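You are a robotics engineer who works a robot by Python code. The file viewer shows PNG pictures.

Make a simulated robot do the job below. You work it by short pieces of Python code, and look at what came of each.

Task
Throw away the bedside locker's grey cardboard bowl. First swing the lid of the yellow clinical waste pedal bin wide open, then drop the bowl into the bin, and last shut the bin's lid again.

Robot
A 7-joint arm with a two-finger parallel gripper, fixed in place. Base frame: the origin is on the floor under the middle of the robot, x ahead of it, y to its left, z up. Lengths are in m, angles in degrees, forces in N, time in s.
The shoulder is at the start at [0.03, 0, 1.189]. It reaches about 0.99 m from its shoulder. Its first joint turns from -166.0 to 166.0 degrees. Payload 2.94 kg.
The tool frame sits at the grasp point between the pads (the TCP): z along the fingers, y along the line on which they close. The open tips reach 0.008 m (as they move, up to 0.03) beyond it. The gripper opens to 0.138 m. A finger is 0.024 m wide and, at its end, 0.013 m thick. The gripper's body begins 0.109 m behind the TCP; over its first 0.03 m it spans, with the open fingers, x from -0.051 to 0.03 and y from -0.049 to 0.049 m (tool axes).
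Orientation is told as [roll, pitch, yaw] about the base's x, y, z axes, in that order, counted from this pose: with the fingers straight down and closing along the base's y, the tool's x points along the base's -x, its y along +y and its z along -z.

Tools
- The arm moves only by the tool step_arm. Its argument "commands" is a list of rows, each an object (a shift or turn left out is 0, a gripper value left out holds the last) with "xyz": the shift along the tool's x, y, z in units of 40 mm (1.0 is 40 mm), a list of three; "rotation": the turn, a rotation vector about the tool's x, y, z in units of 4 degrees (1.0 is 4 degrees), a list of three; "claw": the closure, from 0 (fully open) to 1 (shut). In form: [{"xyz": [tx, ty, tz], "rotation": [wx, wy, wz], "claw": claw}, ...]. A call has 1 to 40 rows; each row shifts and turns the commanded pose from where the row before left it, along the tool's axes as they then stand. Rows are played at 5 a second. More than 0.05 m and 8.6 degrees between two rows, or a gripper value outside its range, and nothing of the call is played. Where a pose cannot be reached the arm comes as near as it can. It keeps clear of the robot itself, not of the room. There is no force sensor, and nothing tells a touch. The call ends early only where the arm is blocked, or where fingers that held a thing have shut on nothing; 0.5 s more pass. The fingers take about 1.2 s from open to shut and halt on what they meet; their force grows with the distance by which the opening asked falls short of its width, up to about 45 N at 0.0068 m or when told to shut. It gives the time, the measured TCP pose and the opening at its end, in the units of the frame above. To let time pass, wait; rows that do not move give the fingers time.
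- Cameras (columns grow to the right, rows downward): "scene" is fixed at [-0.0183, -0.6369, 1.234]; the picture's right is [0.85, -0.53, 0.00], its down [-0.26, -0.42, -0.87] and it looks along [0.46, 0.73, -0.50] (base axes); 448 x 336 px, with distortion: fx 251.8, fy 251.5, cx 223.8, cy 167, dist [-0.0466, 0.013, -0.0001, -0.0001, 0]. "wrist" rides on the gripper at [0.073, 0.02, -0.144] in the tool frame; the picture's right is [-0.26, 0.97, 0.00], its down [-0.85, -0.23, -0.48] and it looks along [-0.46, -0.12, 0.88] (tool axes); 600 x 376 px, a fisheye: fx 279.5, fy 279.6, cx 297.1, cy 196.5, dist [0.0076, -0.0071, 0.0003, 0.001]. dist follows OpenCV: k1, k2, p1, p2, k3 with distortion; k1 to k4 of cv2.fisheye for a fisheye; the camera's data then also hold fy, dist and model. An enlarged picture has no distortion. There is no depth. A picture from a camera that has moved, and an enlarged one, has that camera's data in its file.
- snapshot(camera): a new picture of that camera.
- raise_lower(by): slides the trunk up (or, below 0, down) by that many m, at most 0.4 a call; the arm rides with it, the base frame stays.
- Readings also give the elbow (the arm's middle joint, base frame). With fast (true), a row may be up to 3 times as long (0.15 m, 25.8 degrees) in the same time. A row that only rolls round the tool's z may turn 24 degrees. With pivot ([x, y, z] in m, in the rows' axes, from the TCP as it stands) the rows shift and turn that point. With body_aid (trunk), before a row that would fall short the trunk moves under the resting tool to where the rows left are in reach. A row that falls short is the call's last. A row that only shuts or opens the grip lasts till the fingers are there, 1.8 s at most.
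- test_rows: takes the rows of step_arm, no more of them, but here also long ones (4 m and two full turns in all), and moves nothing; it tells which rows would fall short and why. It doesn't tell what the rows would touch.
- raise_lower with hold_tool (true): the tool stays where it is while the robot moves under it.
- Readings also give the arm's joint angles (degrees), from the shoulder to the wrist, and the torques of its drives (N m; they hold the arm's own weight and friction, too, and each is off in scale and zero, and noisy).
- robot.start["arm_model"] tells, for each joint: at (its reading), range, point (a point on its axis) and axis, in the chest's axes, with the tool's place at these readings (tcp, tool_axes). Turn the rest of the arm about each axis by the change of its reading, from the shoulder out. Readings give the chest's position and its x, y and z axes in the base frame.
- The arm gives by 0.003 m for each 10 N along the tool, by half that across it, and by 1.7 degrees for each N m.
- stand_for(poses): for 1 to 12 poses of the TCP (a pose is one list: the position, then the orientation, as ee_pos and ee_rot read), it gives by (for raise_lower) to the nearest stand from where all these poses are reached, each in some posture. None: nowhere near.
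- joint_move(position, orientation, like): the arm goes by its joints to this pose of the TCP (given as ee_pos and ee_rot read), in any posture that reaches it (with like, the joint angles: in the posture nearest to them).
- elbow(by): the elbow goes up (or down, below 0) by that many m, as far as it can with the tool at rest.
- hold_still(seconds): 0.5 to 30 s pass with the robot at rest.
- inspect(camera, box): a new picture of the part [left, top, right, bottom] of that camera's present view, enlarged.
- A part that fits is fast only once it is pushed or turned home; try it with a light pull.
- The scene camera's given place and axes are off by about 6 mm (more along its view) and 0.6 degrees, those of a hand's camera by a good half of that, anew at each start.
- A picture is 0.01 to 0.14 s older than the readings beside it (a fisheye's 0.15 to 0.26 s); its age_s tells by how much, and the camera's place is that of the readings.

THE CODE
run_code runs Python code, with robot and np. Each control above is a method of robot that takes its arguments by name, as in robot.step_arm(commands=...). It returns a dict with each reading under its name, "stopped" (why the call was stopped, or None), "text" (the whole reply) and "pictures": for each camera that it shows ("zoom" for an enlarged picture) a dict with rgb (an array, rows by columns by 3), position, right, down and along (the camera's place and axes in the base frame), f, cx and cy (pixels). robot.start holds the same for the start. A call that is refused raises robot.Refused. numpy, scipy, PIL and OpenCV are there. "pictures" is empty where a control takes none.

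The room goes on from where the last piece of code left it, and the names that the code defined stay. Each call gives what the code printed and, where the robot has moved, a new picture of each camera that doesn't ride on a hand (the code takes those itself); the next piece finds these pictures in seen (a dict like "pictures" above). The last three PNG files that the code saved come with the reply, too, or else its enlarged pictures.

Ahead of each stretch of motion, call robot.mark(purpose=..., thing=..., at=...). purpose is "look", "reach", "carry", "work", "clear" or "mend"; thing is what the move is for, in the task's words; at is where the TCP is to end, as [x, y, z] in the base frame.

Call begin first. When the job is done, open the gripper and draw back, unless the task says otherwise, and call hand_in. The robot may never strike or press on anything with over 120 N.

Request:
begin()

```text
The code runs in /workdir/runs/start0.
t: 0.0
ee_pos: [0.3945, 0.2273, 1.1817]
ee_rot: [-0.1, -0.1, 0.0]
gripper_width: 0.1379
joint angles: [-31.5, 8.7, 0.5, 101.0, -0.1, 70.3, 32.0]
joint torques: [-0.1, -10.48, 0.34, -5.83, 0.0, -0.01, -0.04]
elbow: [0.1037, 0.0454, 1.5381]
trunk travel left (down, up): [-0.409, 0.045]
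chest position: [-0.0001, 0.0008, 1.1891]
chest axes: [[1.0, 0.0004, 0.0], [-0.0004, 1.0, 0.0], [0.0, 0.0, 1.0]]
at 0 s; pictures: scene
```

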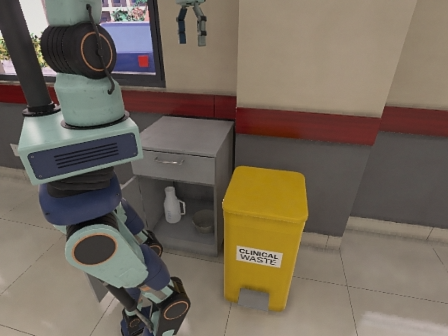

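```python
from PIL import Image
print(robot.start.keys())
print(robot.start['arm_model'])
s=robot.snapshot(camera='scene')
w=robot.snapshot(camera='wrist')
for k,v in w['pictures']['wrist'].items():
    if k!='rgb': print(k,v)
Image.fromarray(w['pictures']['wrist']['rgb']).resize((1200,752),Image.LANCZOS).save('w0.png')
z1=robot.inspect(camera='scene',box=[120,100,260,270])
z2=robot.inspect(camera='scene',box=[200,150,330,320])
Image.fromarray(z1['pictures']['zoom']['rgb']).save('z1.png')
Image.fromarray(z2['pictures']['zoom']['rgb']).save('z2.png')
for z in (z1,z2):
  for k,v in z['pictures']['zoom'].items():
    print(k,v if k!='rgb' else v.shape)
```

```text
dict_keys(['stopped', 'text', 't', 'ee_pos', 'ee_rot', 'gripper_width', 'joint angles', 'joint torques', 'elbow', 'trunk travel left (down, up)', 'chest position', 'chest axes', 'pictures', 'arm_model'])
{'at': [-31.46, 8.68, 0.5, 101.01, -0.09, 70.31, 31.96], 'range': [[-164.0, 164.0], [-84.0, 118.0], [-147.0, 147.0], [2.0, 147.0], [-164.0, 164.0], [-115.0, 115.0], [-172.0, 172.0]], 'point': [[0.03, 0.0, -0.14], [0.03, 0.0, 0.0], [0.0439, 0.0085, 0.1068], [0.105, 0.0462, 0.3507], [0.2043, 0.1082, 0.3452], [0.3943, 0.2269, 0.265], [0.3943, 0.2269, 0.195]], 'axis': [[0.0, 0.0, -1.0], [-0.5219, 0.853, 0.0], [0.1287, 0.0787, 0.9886], [-0.5293, 0.8484, 0.0013], [0.7986, 0.4987, -0.3369], [-0.5297, 0.8482, -0.0001], [0.0001, -0.0001, -1.0]], 'slides': [False, False, False, False, False, False, False], 'tcp': [0.3944, 0.2268, -0.007], 'tool_axes': [[-1.0, -0.0005, -0.0001], [-0.0005, 1.0, -0.0001], [0.0001, -0.0001, -1.0]]}
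position [0.3231 0.2469 1.3264]
right [0.2595 0.9657 0.0012]
down [ 0.8489 -0.2287  0.4765]
along [ 0.4605 -0.1226 -0.8791]
f 279.5
cx 297.1
cy 196.5
fy 279.6
dist [ 0.0076 -0.0071  0.0003  0.001 ]
model fisheye
age_s 0.172
position [-0.0183 -0.6369  1.234 ]
right [ 0.8487 -0.5289  0.    ]
down [-0.2648 -0.4249 -0.8657]
along [ 0.4579  0.7347 -0.5006]
f 485.9
cx 290.3
cy 130.8
age_s 0.112
rgb (333, 448, 3)
position [-0.0183 -0.6369  1.234 ]
right [ 0.8487 -0.5289  0.    ]
down [-0.2648 -0.4249 -0.8657]
along [ 0.4579  0.7347 -0.5006]
f 481.7
cx 143.0
cy 32.8
age_s 0.112
rgb (333, 448, 3)
at 0 s; pictures: w0.png, z1.png, z2.png
```

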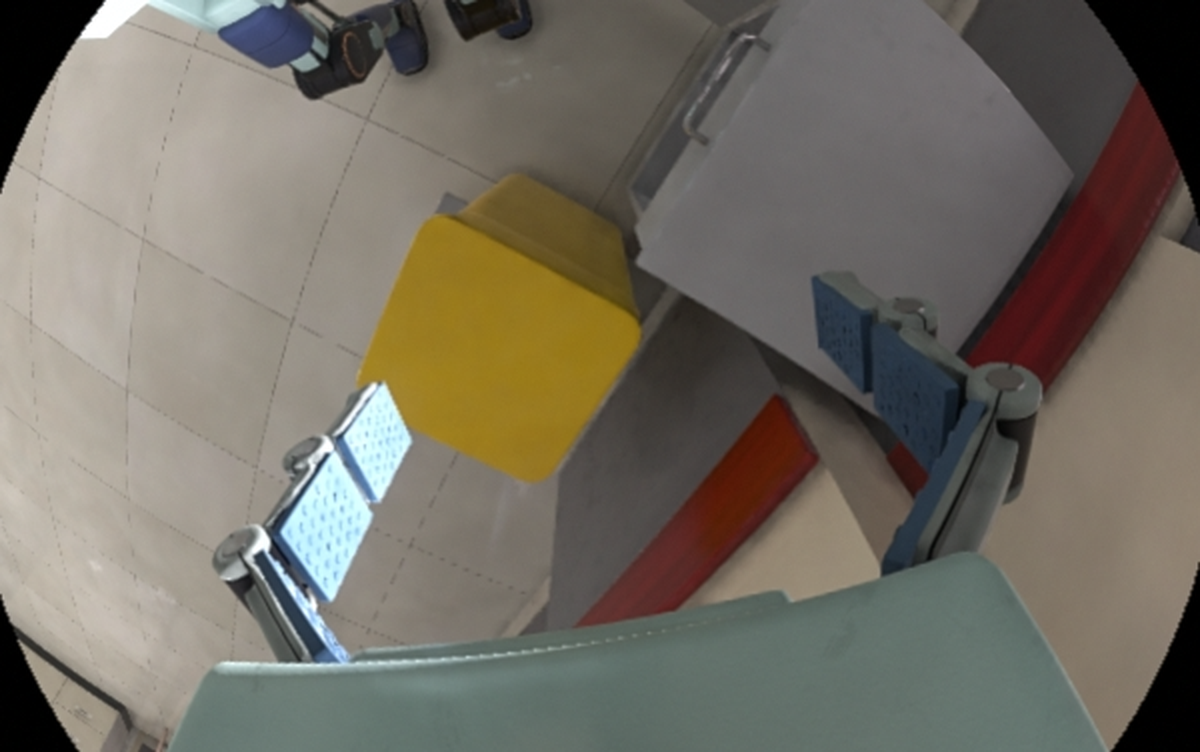

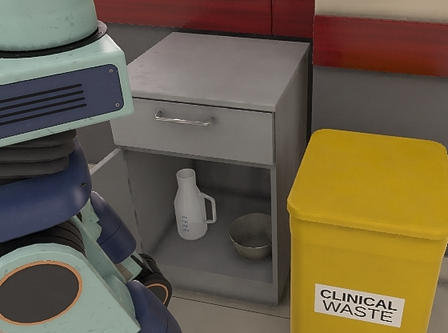

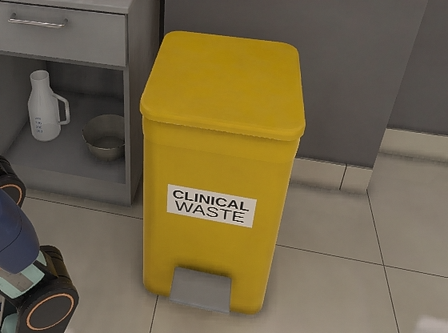

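```python
import cv2
from scipy.spatial.transform import Rotation as Rot
W0=w['pictures']['wrist']; S0=s['pictures']['scene']
def ray(p,u,v):
    f=p['f']; fy=p.get('fy',f)
    K=np.array([[f,0,p['cx']],[0,fy,p['cy']],[0,0,1.]])
    pt=np.array([[[u,v]]],float)
    if p.get('model')=='fisheye':
        x,y=(u-p['cx'])/f,(v-p['cy'])/fy
        td=np.hypot(x,y); k=p['dist']; t=td
        for i in range(20): t=td/(1+k[0]*t**2+k[1]*t**4+k[2]*t**6+k[3]*t**8)
        d=np.array([x/td*np.sin(t),y/td*np.sin(t),np.cos(t)])
    elif p.get('dist') is not None:
        x,y=cv2.undistortPoints(pt,K,np.array(p['dist'],float))[0,0]; d=np.array([x,y,1])
    else: d=np.array([(u-p['cx'])/f,(v-p['cy'])/fy,1])
    M=np.array([p['right'],p['down'],p['along']],float).T
    d=M@d; return np.array(p['position'],float),d/np.linalg.norm(d)
def proj(p,X):
    X=np.atleast_2d(np.array(X,float))
    M=np.array([p['right'],p['down'],p['along']],float)
    c=(X-np.array(p['position']))@M.T
    f=p['f']; fy=p.get('fy',f)
    if p.get('model')=='fisheye':
        r=np.hypot(c[:,0],c[:,1]); t=np.arctan2(r,c[:,2]); k=p['dist']
        td=t*(1+k[0]*t**2+k[1]*t**4+k[2]*t**6+k[3]*t**8)
        x=c[:,0]/r*td;y=c[:,1]/r*td
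    else:
        x=c[:,0]/c[:,2];y=c[:,1]/c[:,2]
        if p.get('dist') is not None:
            k=p['dist'];r2=x*x+y*y;g=1+k[0]*r2+k[1]*r2*r2
            x,y=x*g+2*k[2]*x*y+k[3]*(r2+2*x*x),y*g+k[2]*(r2+2*y*y)+2*k[3]*x*y
    return np.c_[x*f+p['cx'],y*fy+p['cy']]
def onz(p,u,v,z):
    o,d=ray(p,u,v); return o+d*(z-o[2])/d[2]
def tri(*obs):
    A=np.zeros((3,3));b=np.zeros(3);rs=[ray(*o) for o in obs]
    for o,d in rs:
        P=np.eye(3)-np.outer(d,d);A+=P;b+=P@o
    X=np.linalg.solve(A,b)
    return X.round(4),[round(float(np.linalg.norm(np.cross(X-o,d))),4) for o,d in rs]
def zoom(cam,box,name,sc=2):
    p=robot.inspect(camera=cam,box=box)['pictures']['zoom']
    im=Image.fromarray(p['rgb']); im.resize((im.width*sc,im.height*sc),Image.LANCZOS).save(name)
    print(name,im.size)
    q=dict(p); q['f']=p['f']*sc; q['cx']=(p['cx']+.5)*sc-.5; q['cy']=(p['cy']+.5)*sc-.5
    if 'fy' in q: q['fy']*=sc
    q['rgb']=np.array(Image.open(name))
    return q
Za=zoom('scene',[155,180,230,255],'a.png',3)
Zb=zoom('scene',[215,158,315,233],'b.png',3)
Zc=zoom('wrist',[165,75,345,255],'c.png',2)
print({k:v for k,v in Zc.items() if k!='rgb'})
```

```text
a.png (448, 333)
b.png (448, 333)
c.png (600, 600)
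{'position': array([0.3231, 0.2469, 1.3264]), 'right': array([0.2595, 0.9657, 0.0012]), 'down': array([ 0.8489, -0.2287,  0.4765]), 'along': array([ 0.4605, -0.1226, -0.8791]), 'f': 1633.4, 'cx': 897.9, 'cy': 824.7, 'age_s': 0.172}
at 0 s; pictures: a.png, b.png, c.png
```

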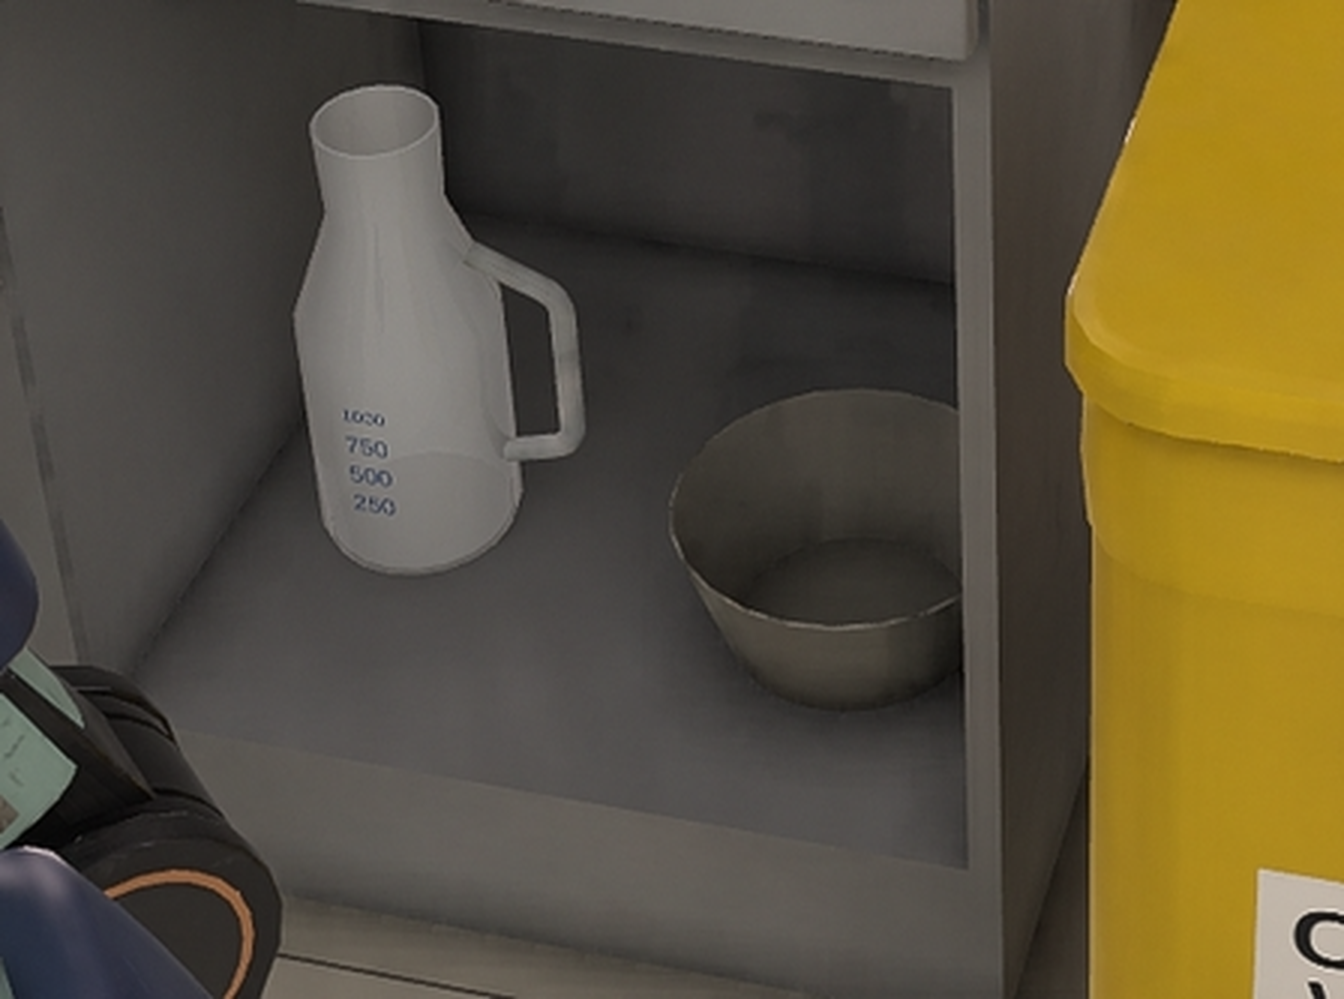

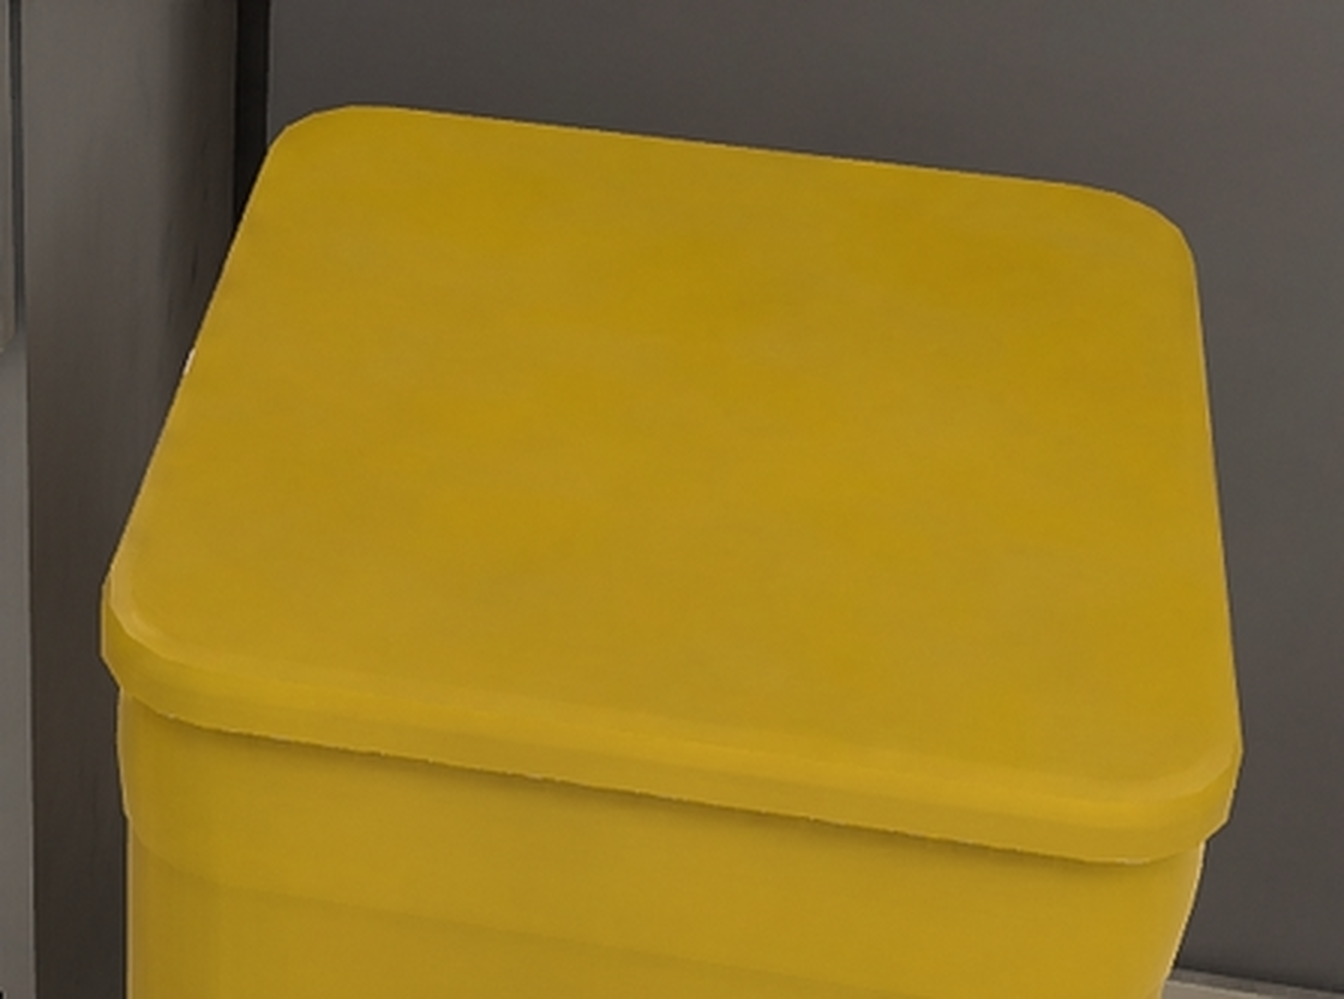

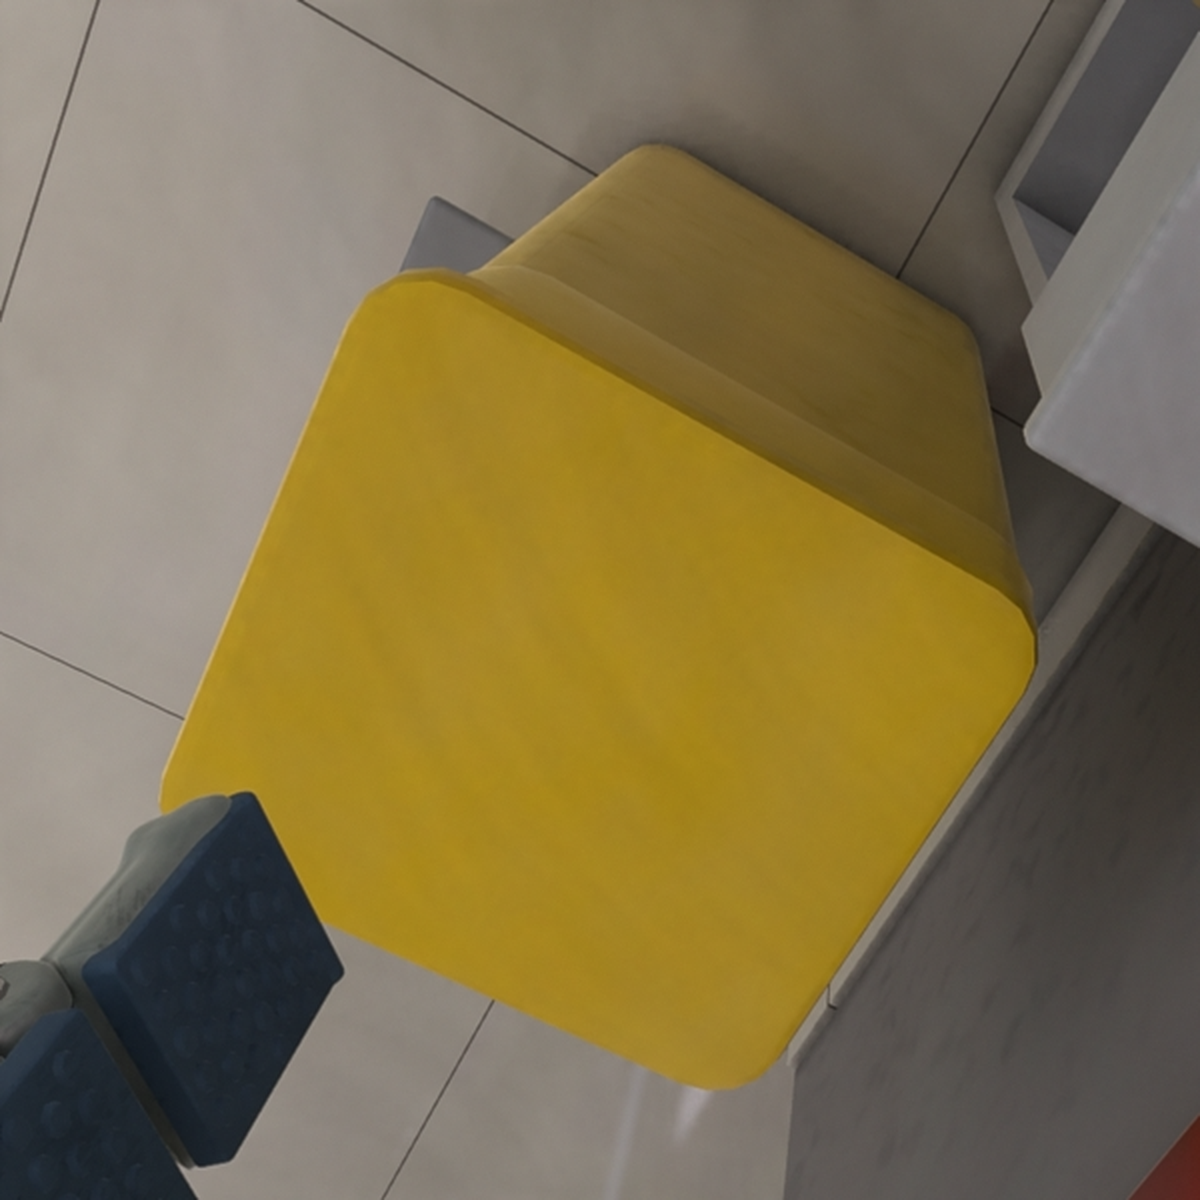

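```python
np.set_printoptions(precision=4,suppress=True,linewidth=150)
def isect(l1,l2):
    a=np.cross([*l1[0],1],[*l1[1],1]);b=np.cross([*l2[0],1],[*l2[1],1]);x=np.cross(a,b).astype(float);return x[:2]/x[2]
Lb=dict(l=((275,145),(112,575)),b=((370,105),(1080,185)),r=((1195,265),(1240,740)),f=((200,675),(1130,810)))
Lc=dict(l=((460,292),(1000,592)),b=((1030,680),(775,1065)),r=((330,925),(700,1085)),f=((348,325),(163,775)))
for a,b in ('lf','lb','rb','rf'):
    print(a+b,tri((Zb,*isect(Lb[a],Lb[b])),(Zc,*isect(Lc[a],Lc[b]))))
Zd=zoom('scene',[125,105,245,195],'a.png',3)
Ze=zoom('scene',[200,235,310,317],'b.png',3)
Zf=zoom('wrist',[300,0,560,260],'c.png',2)
```

```text
lf (array([0.3738, 0.012 , 0.6158]), [0.0025, 0.0025])
lb (array([0.612 , 0.2504, 0.6174]), [0.0023, 0.0023])
rb (array([0.8429, 0.0234, 0.615 ]), [0.0002, 0.0002])
rf (array([ 0.6036, -0.2184,  0.6175]), [0.0014, 0.0014])
a.png (448, 333)
b.png (448, 333)
c.png (600, 600)
at 0 s; pictures: a.png, b.png, c.png
```

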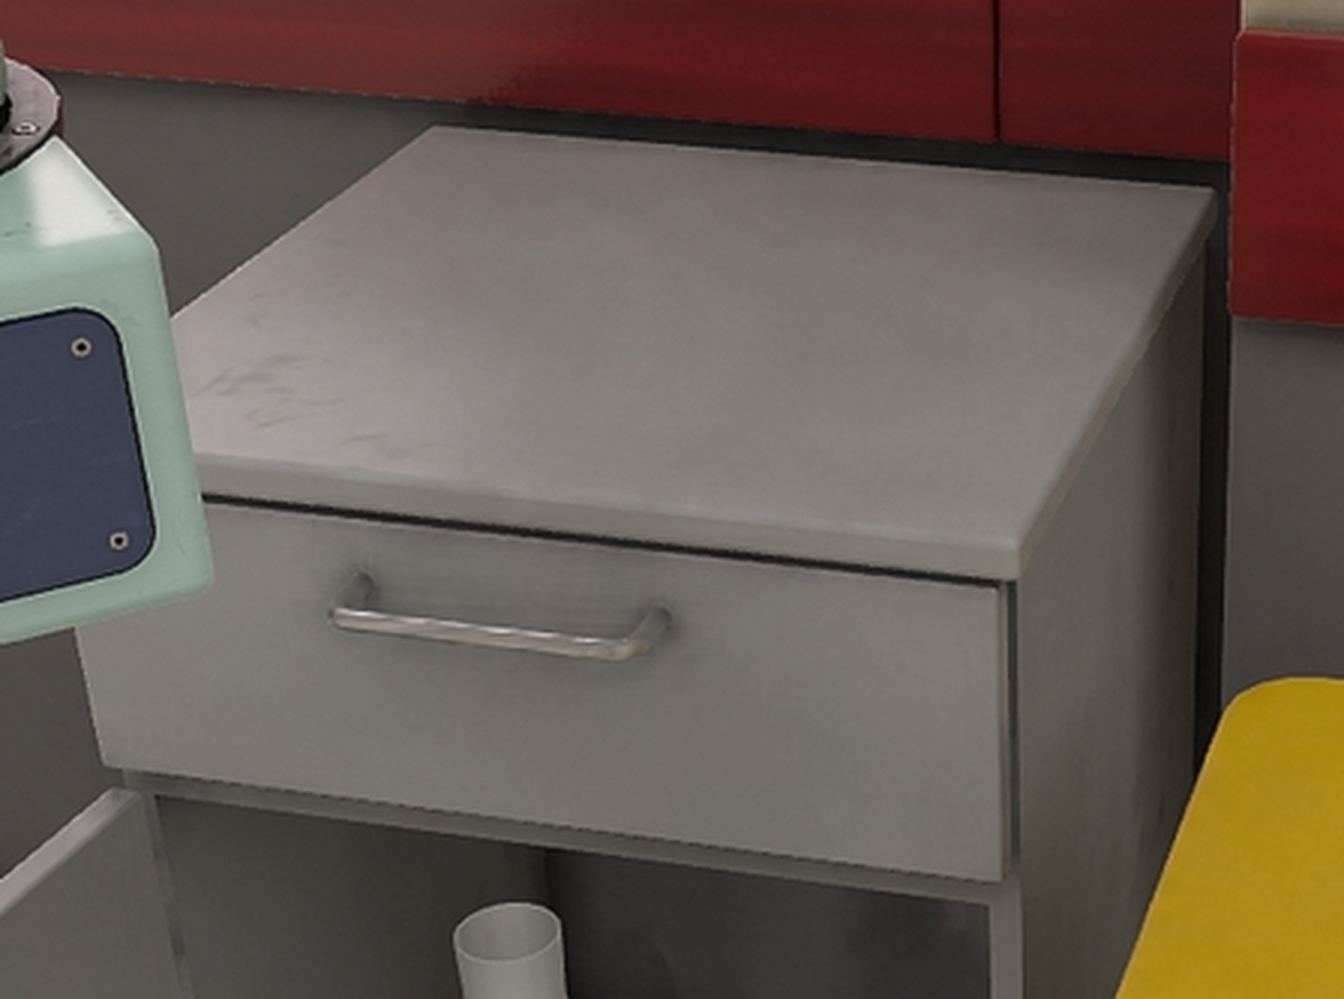

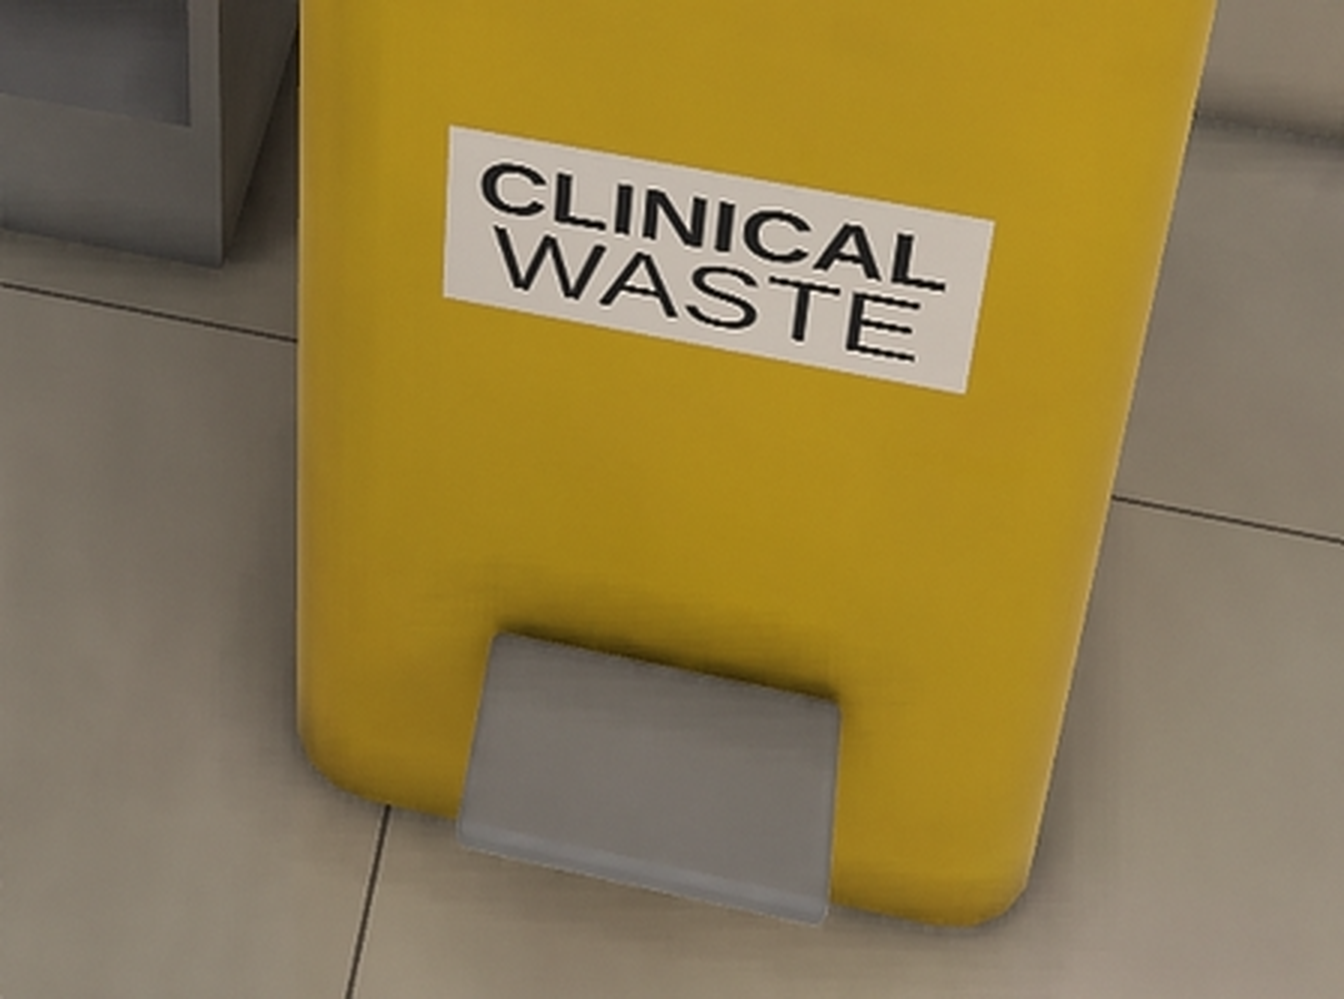

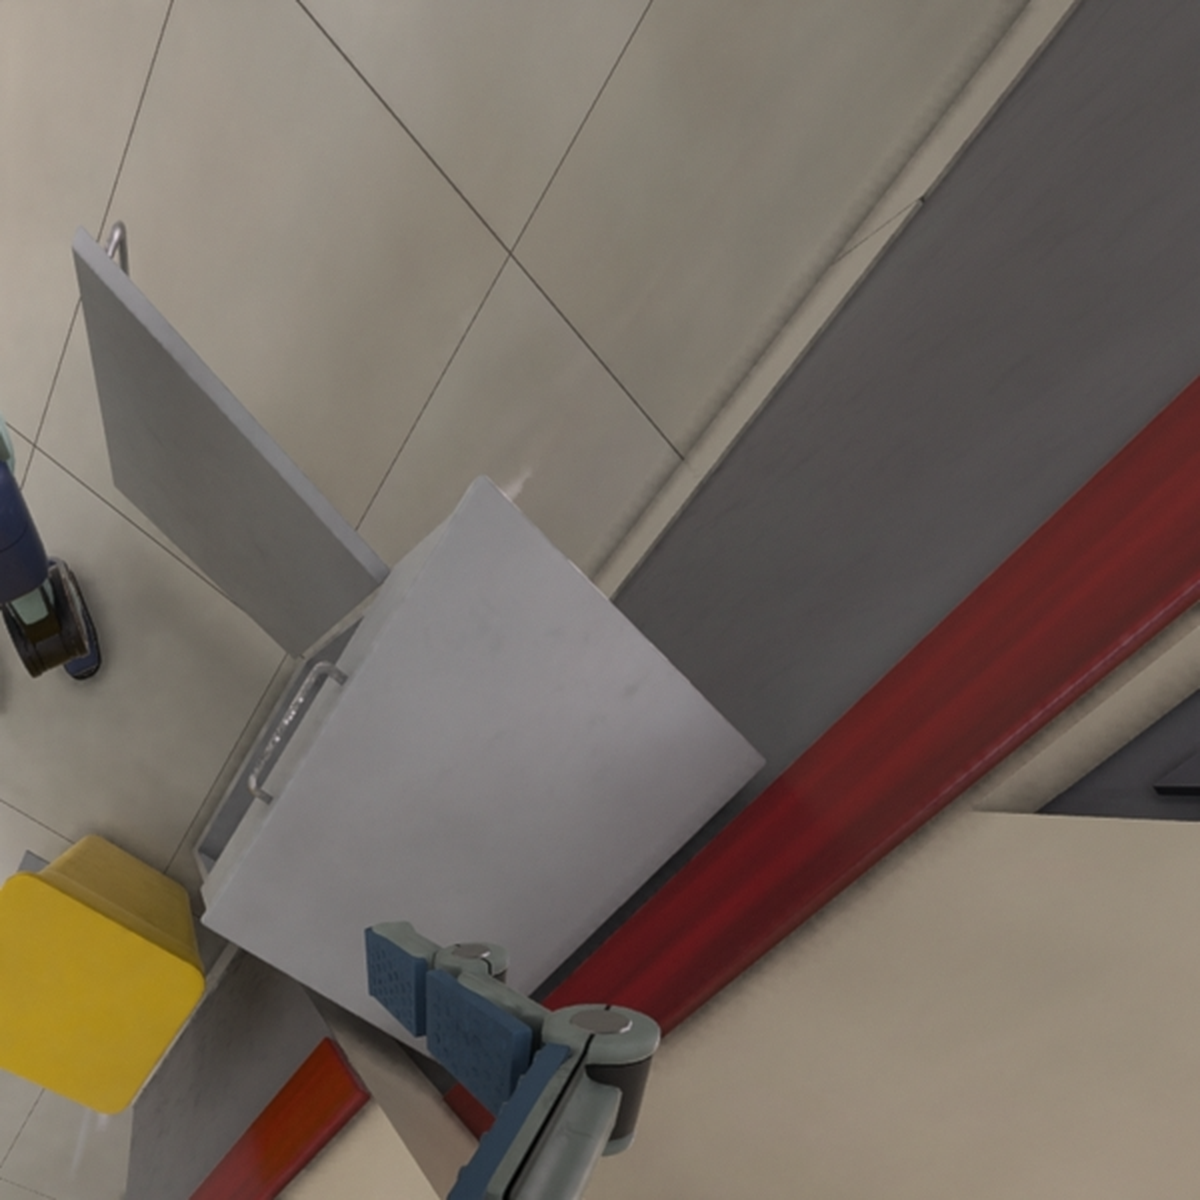

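```python
th=np.radians(45.2)
A=np.array([np.cos(th),np.sin(th),0]);B=np.array([-np.sin(th),np.cos(th),0]);Zu=np.array([0,0,1.])
RM=np.array([A,B,Zu])   # room coords: a depth, b left, z
def rm(X): return RM@np.array(X)
def bs(x): return RM.T@np.array(x,float)
def T(name,*o):
    X,e=tri(*o);print(name,X,'room',rm(X),e);return rm(X)
for a,b in ('lf','lb','rb','rf'):
    T(a+b,(Zb,*isect(Lb[a],Lb[b])),(Zc,*isect(Lc[a],Lc[b])))
T('locker top FR',(Zd,1019,545),(Zc,1026,440))
T('locker top BL',(Zd,432,126),(Zf,766,763))
T('shelf FR',(Za,968,868),(Zc,1014,197))
T('drawer bot R',(Zd,1002,880),(Zc,1022,328))
T('pedal FL',(Ze,460,830),(Zc,436,197))
T('pillar rail top',(Zd,1240,33),(Zf,369,1097))
print('floor corner',rm(onz(Ze,221,267,0)),rm(onz(Zc,996,197,0)))
print('top FL',rm(onz(Zf,482,476,.72)))
def ona(p,u,v,a):
    o,d=ray(p,u,v);o=rm(o);d=rm(d);return o+d*(a-o[0])/d[0]
print('pillar base',rm(onz(Zc,1040,630,0)),rm(onz(Zc,785,1058,0)),rm(onz(Ze,1250,125,0)))
print('shoulder',rm([.03,0,1.189]), 'cam',rm(S0['position']))
```

```text
lf [0.3738 0.012  0.6158] room [ 0.2719 -0.2568  0.6158] [0.0025, 0.0025]
lb [0.612  0.2504 0.6174] room [ 0.6089 -0.2578  0.6174] [0.0023, 0.0023]
rb [0.8429 0.0234 0.615 ] room [ 0.6105 -0.5816  0.615 ] [0.0002, 0.0002]
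rf [ 0.6036 -0.2184  0.6175] room [ 0.2703 -0.5822  0.6175] [0.0014, 0.0014]
locker top FR [0.4961 0.2518 0.7103] room [ 0.5282 -0.1746  0.7103] [0.0016, 0.0016]
locker top BL [0.4826 0.9022 0.7072] room [0.9802 0.2933 0.7072] [0.0051, 0.0051]
shelf FR [0.4984 0.288  0.0825] room [ 0.5555 -0.1507  0.0825] [0.0037, 0.0037]
drawer bot R [0.4919 0.2634 0.5375] room [ 0.5335 -0.1634  0.5375] [0.0024, 0.0024]
pedal FL [ 0.3907 -0.1014  0.1217] room [ 0.2034 -0.3487  0.1217] [0.0015, 0.0015]
pillar rail top [0.7038 0.3949 0.8596] room [ 0.7761 -0.2211  0.8596] [0.0047, 0.0047]
floor corner [ 0.5393 -0.1661  0.    ] [ 0.5554 -0.1676  0.    ]
top FL [0.5314 0.2831 0.72  ]
pillar base [ 0.7729 -0.4507  0.    ] [ 0.7949 -0.9653  0.    ] [ 0.7547 -0.6852  0.    ]
shoulder [ 0.0211 -0.0213  1.189 ] cam [-0.4648 -0.4358  1.234 ]
at 0 s; pictures: none, as the robot has not moved
```

```python
Zg=zoom('scene',[210,185,266,227],'a.png',3)
Zh=zoom('scene',[270,195,326,237],'b.png',3)
Zi=zoom('wrist',[195,80,275,160],'c.png',2)
```

```text
a.png (448, 333)
b.png (448, 333)
c.png (600, 600)
at 0 s; pictures: a.png, b.png, c.png
```

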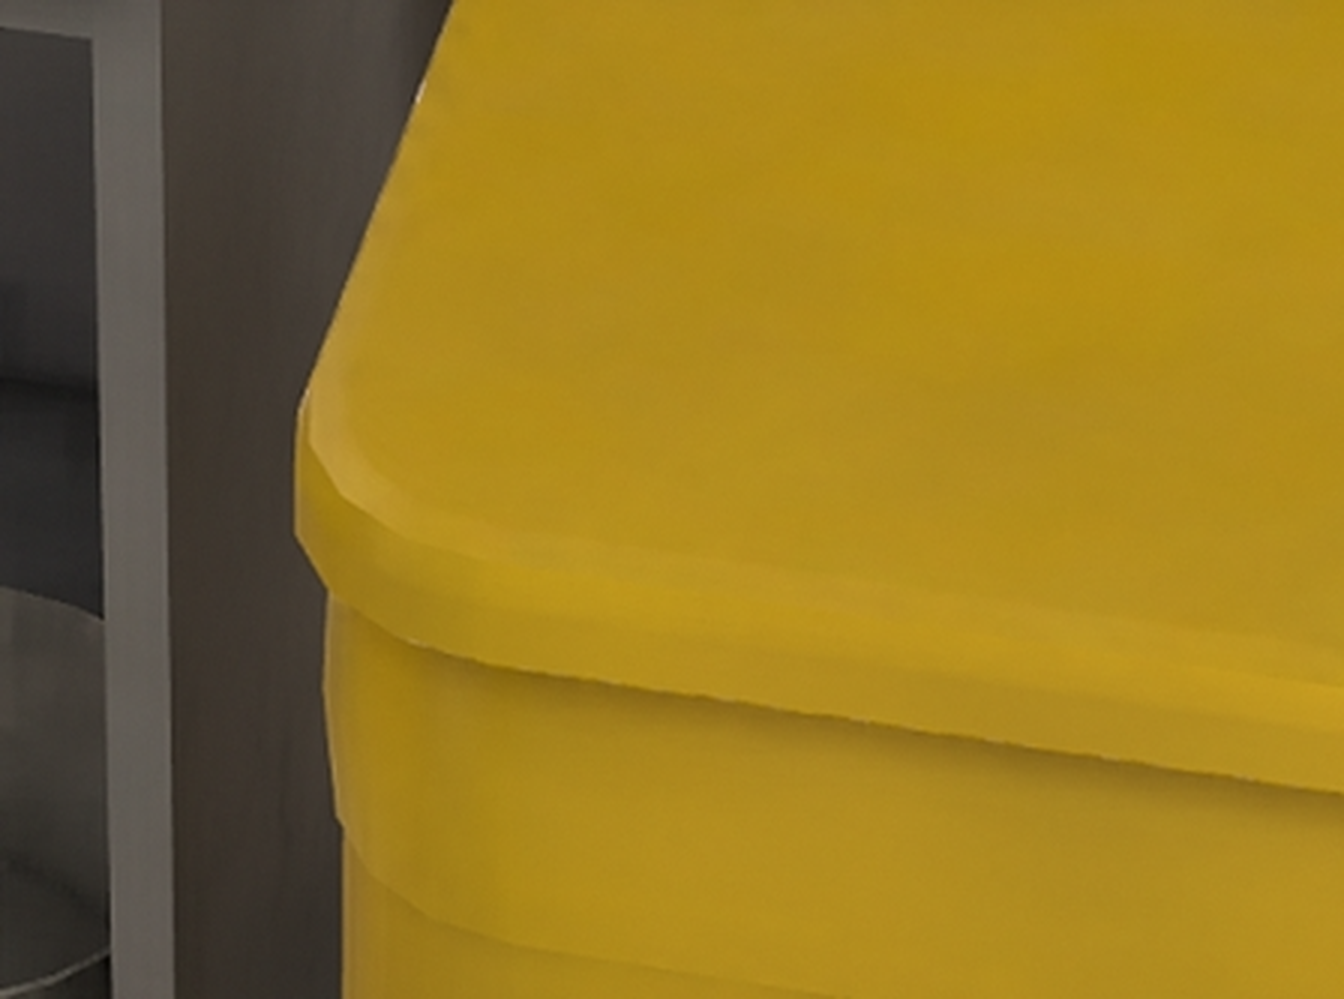

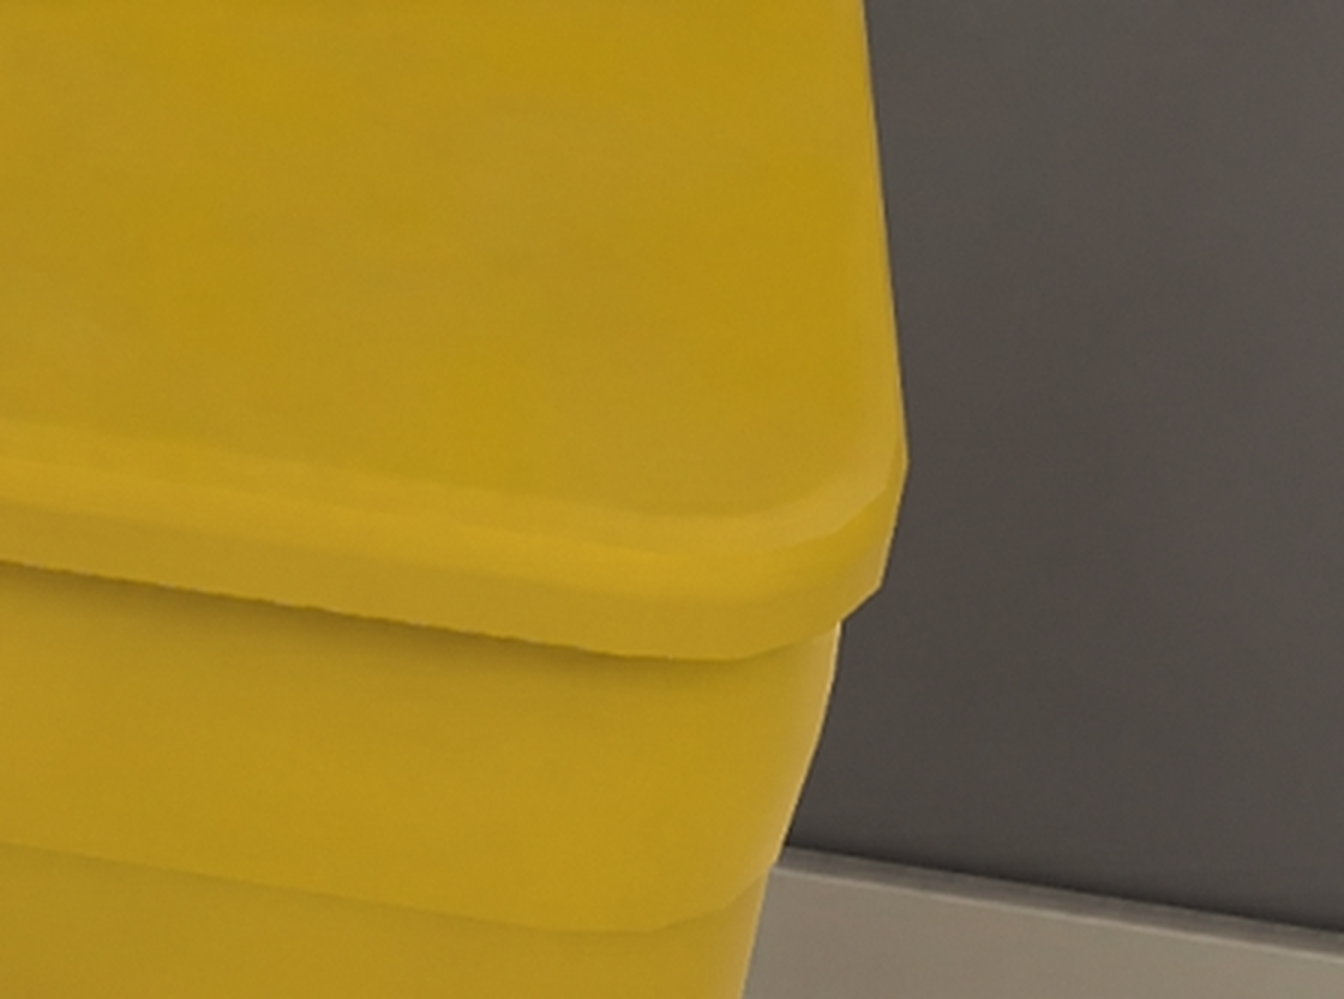

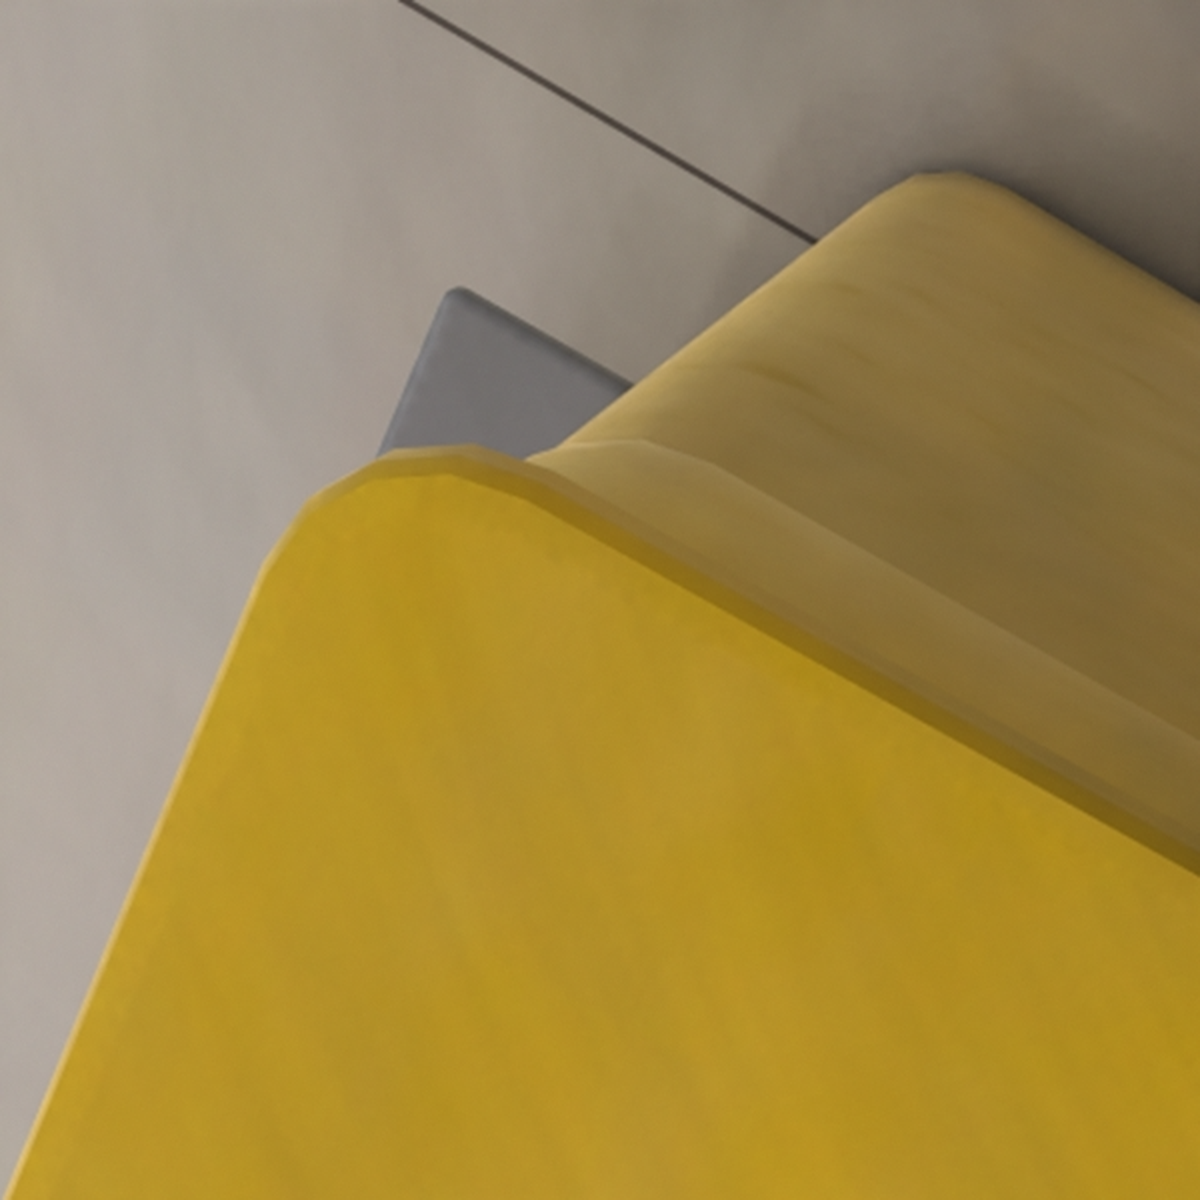

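```python
def onb(p,u,v,b):
    o,d=ray(p,u,v);o=rm(o);d=rm(d);return o+d*(b-o[1])/d[1]
print('lid front edge (wrist)',rm(onz(Zi,258,575,.605)),rm(onz(Zi,0,1185,.605)))
for uv in [(700,697),(700,640),(700,600),(1200,770)]: print('front',uv,ona(Zg,*uv,.268))
print('left side bottom',rm(onz(Zi,800,610,.595)),onb(Zi,800,610,-.256),onb(Zi,800,650,-.258))
T('collar corner',(Zg,440,922),(Zi,575,445))
T('collar corner2',(Zg,378,880),(Zi,643,440))
T('lid bottom corner',(Zg,340,595),(Zi,475,445))
T('lid bottom corner',(Zg,410,640),(Zi,388,452))
for a in (.28,.29,.30): print('collar bottom',ona(Zg,800,990,a))
print('base front',rm(onz(Ze,420,815,0)),rm(onz(Ze,900,917,0)), 'base left',rm(onz(Zc,700,160,0)),rm(onz(Zc,940,302,0)))
# locker
for nm,p,uv in [('open TR',Za,(951,88)),('open BR',Za,(968,868)),('open BL',Za,(190,733)),('open TL',Zd,(156,795)),('side outer',Za,(1000,868))]:
    print(nm,ona(p,*uv,.55))
from scipy.optimize import least_squares
def fitc(p,pts,z):
    P=np.array([rm(onz(p,u,v,z))[:2] for u,v in pts])
    r=least_squares(lambda x:np.hypot(*(P-x[:2]).T)-x[2],[*P.mean(0),.07]);return r.x,np.abs(r.fun).max()
rim=[(669,512),(680,470),(712,432),(770,402),(860,389),(930,399),(958,410),(682,556),(720,595),(780,620),(850,627),(910,617),(958,597)]
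for z in (.14,.15,.16,.17): print(z,fitc(Za,rim,z))
print('bowl base',fitc(Za,[(752,675),(785,699),(845,711),(900,702),(945,678),(962,662)],.08))
print('bowl base all',fitc(Za,[(752,675),(785,699),(845,711),(900,702),(945,678),(962,662),(850,540),(800,548),(760,575),(920,555)],.08))
print('jug base',fitc(Za,[(323,520),(350,558),(400,574),(460,566),(505,538),(521,500)],.08))
print('jug handle',ona(Za,583,400,.78))
print('door tip',rm(onz(Zf,78,235,.52)),rm(onz(Zf,380,578,.52)))
```

```text
lid front edge (wrist) [ 0.2698 -0.3005  0.605 ] [ 0.2673 -0.4472  0.605 ]
front (700, 697) [ 0.268  -0.3285  0.5984]
front (700, 640) [ 0.268  -0.3281  0.6101]
front (700, 600) [ 0.268  -0.3279  0.6183]
front (1200, 770) [ 0.268  -0.4087  0.5988]
left side bottom [ 0.3639 -0.2568  0.595 ] [ 0.3641 -0.256   0.598 ] [ 0.3682 -0.258   0.616 ]
collar corner [0.4094 0.0203 0.5069] room [ 0.3029 -0.2762  0.5069] [0.003, 0.003]
collar corner2 [0.4097 0.0359 0.5054] room [ 0.3142 -0.2654  0.5054] [0.0001, 0.0001]
lid bottom corner [0.3939 0.024  0.5855] room [ 0.2946 -0.2626  0.5855] [0.0005, 0.0005]
lid bottom corner [0.3931 0.0063 0.5878] room [ 0.2815 -0.2745  0.5878] [0.0034, 0.0034]
collar bottom [ 0.28   -0.3457  0.5277]
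collar bottom [ 0.29   -0.3444  0.5183]
collar bottom [ 0.3    -0.3432  0.5088]
base front [ 0.2783 -0.3198  0.    ] [ 0.2799 -0.5225  0.    ] base left [ 0.3472 -0.2562 -0.    ] [ 0.5576 -0.2559  0.    ]
open TR [ 0.55   -0.1498  0.5102]
open BR [ 0.55   -0.1485  0.0867]
open BL [0.55   0.2301 0.0846]
open TL [0.55   0.2723 0.5106]
side outer [ 0.55   -0.1634  0.0903]
0.14 (array([ 0.7139, -0.0454,  0.0863]), np.float64(0.001439393018006399))
0.15 (array([ 0.7031, -0.049 ,  0.0855]), np.float64(0.0014262358609540698))
0.16 (array([ 0.6923, -0.0526,  0.0847]), np.float64(0.0014130787039432352))
0.17 (array([ 0.6815, -0.0562,  0.084 ]), np.float64(0.0013999215468594867))
bowl base (array([ 0.6956, -0.0527,  0.0601]), np.float64(0.0003733206509047224))
bowl base all (array([ 0.6946, -0.0522,  0.0595]), np.float64(0.002195020493196427))
jug base (array([0.7265, 0.1866, 0.0501]), np.float64(0.0011436805520298743))
jug handle [0.78   0.1169 0.1199]
door tip [0.0938 0.3139 0.52  ] [0.5314 0.2675 0.52  ]
at 0 s; pictures: none, as the robot has not moved
```

```python
Zj=zoom('scene',[20,180,228,336],'a.png',3)
Zk=zoom('wrist',[80,0,280,110],'b.png',2)
Zl=zoom('scene',[155,0,230,56],'c.png',3)
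```

```text
a.png (448, 333)
b.png (600, 600)
c.png (448, 333)
at 0 s; pictures: a.png, b.png, c.png
```

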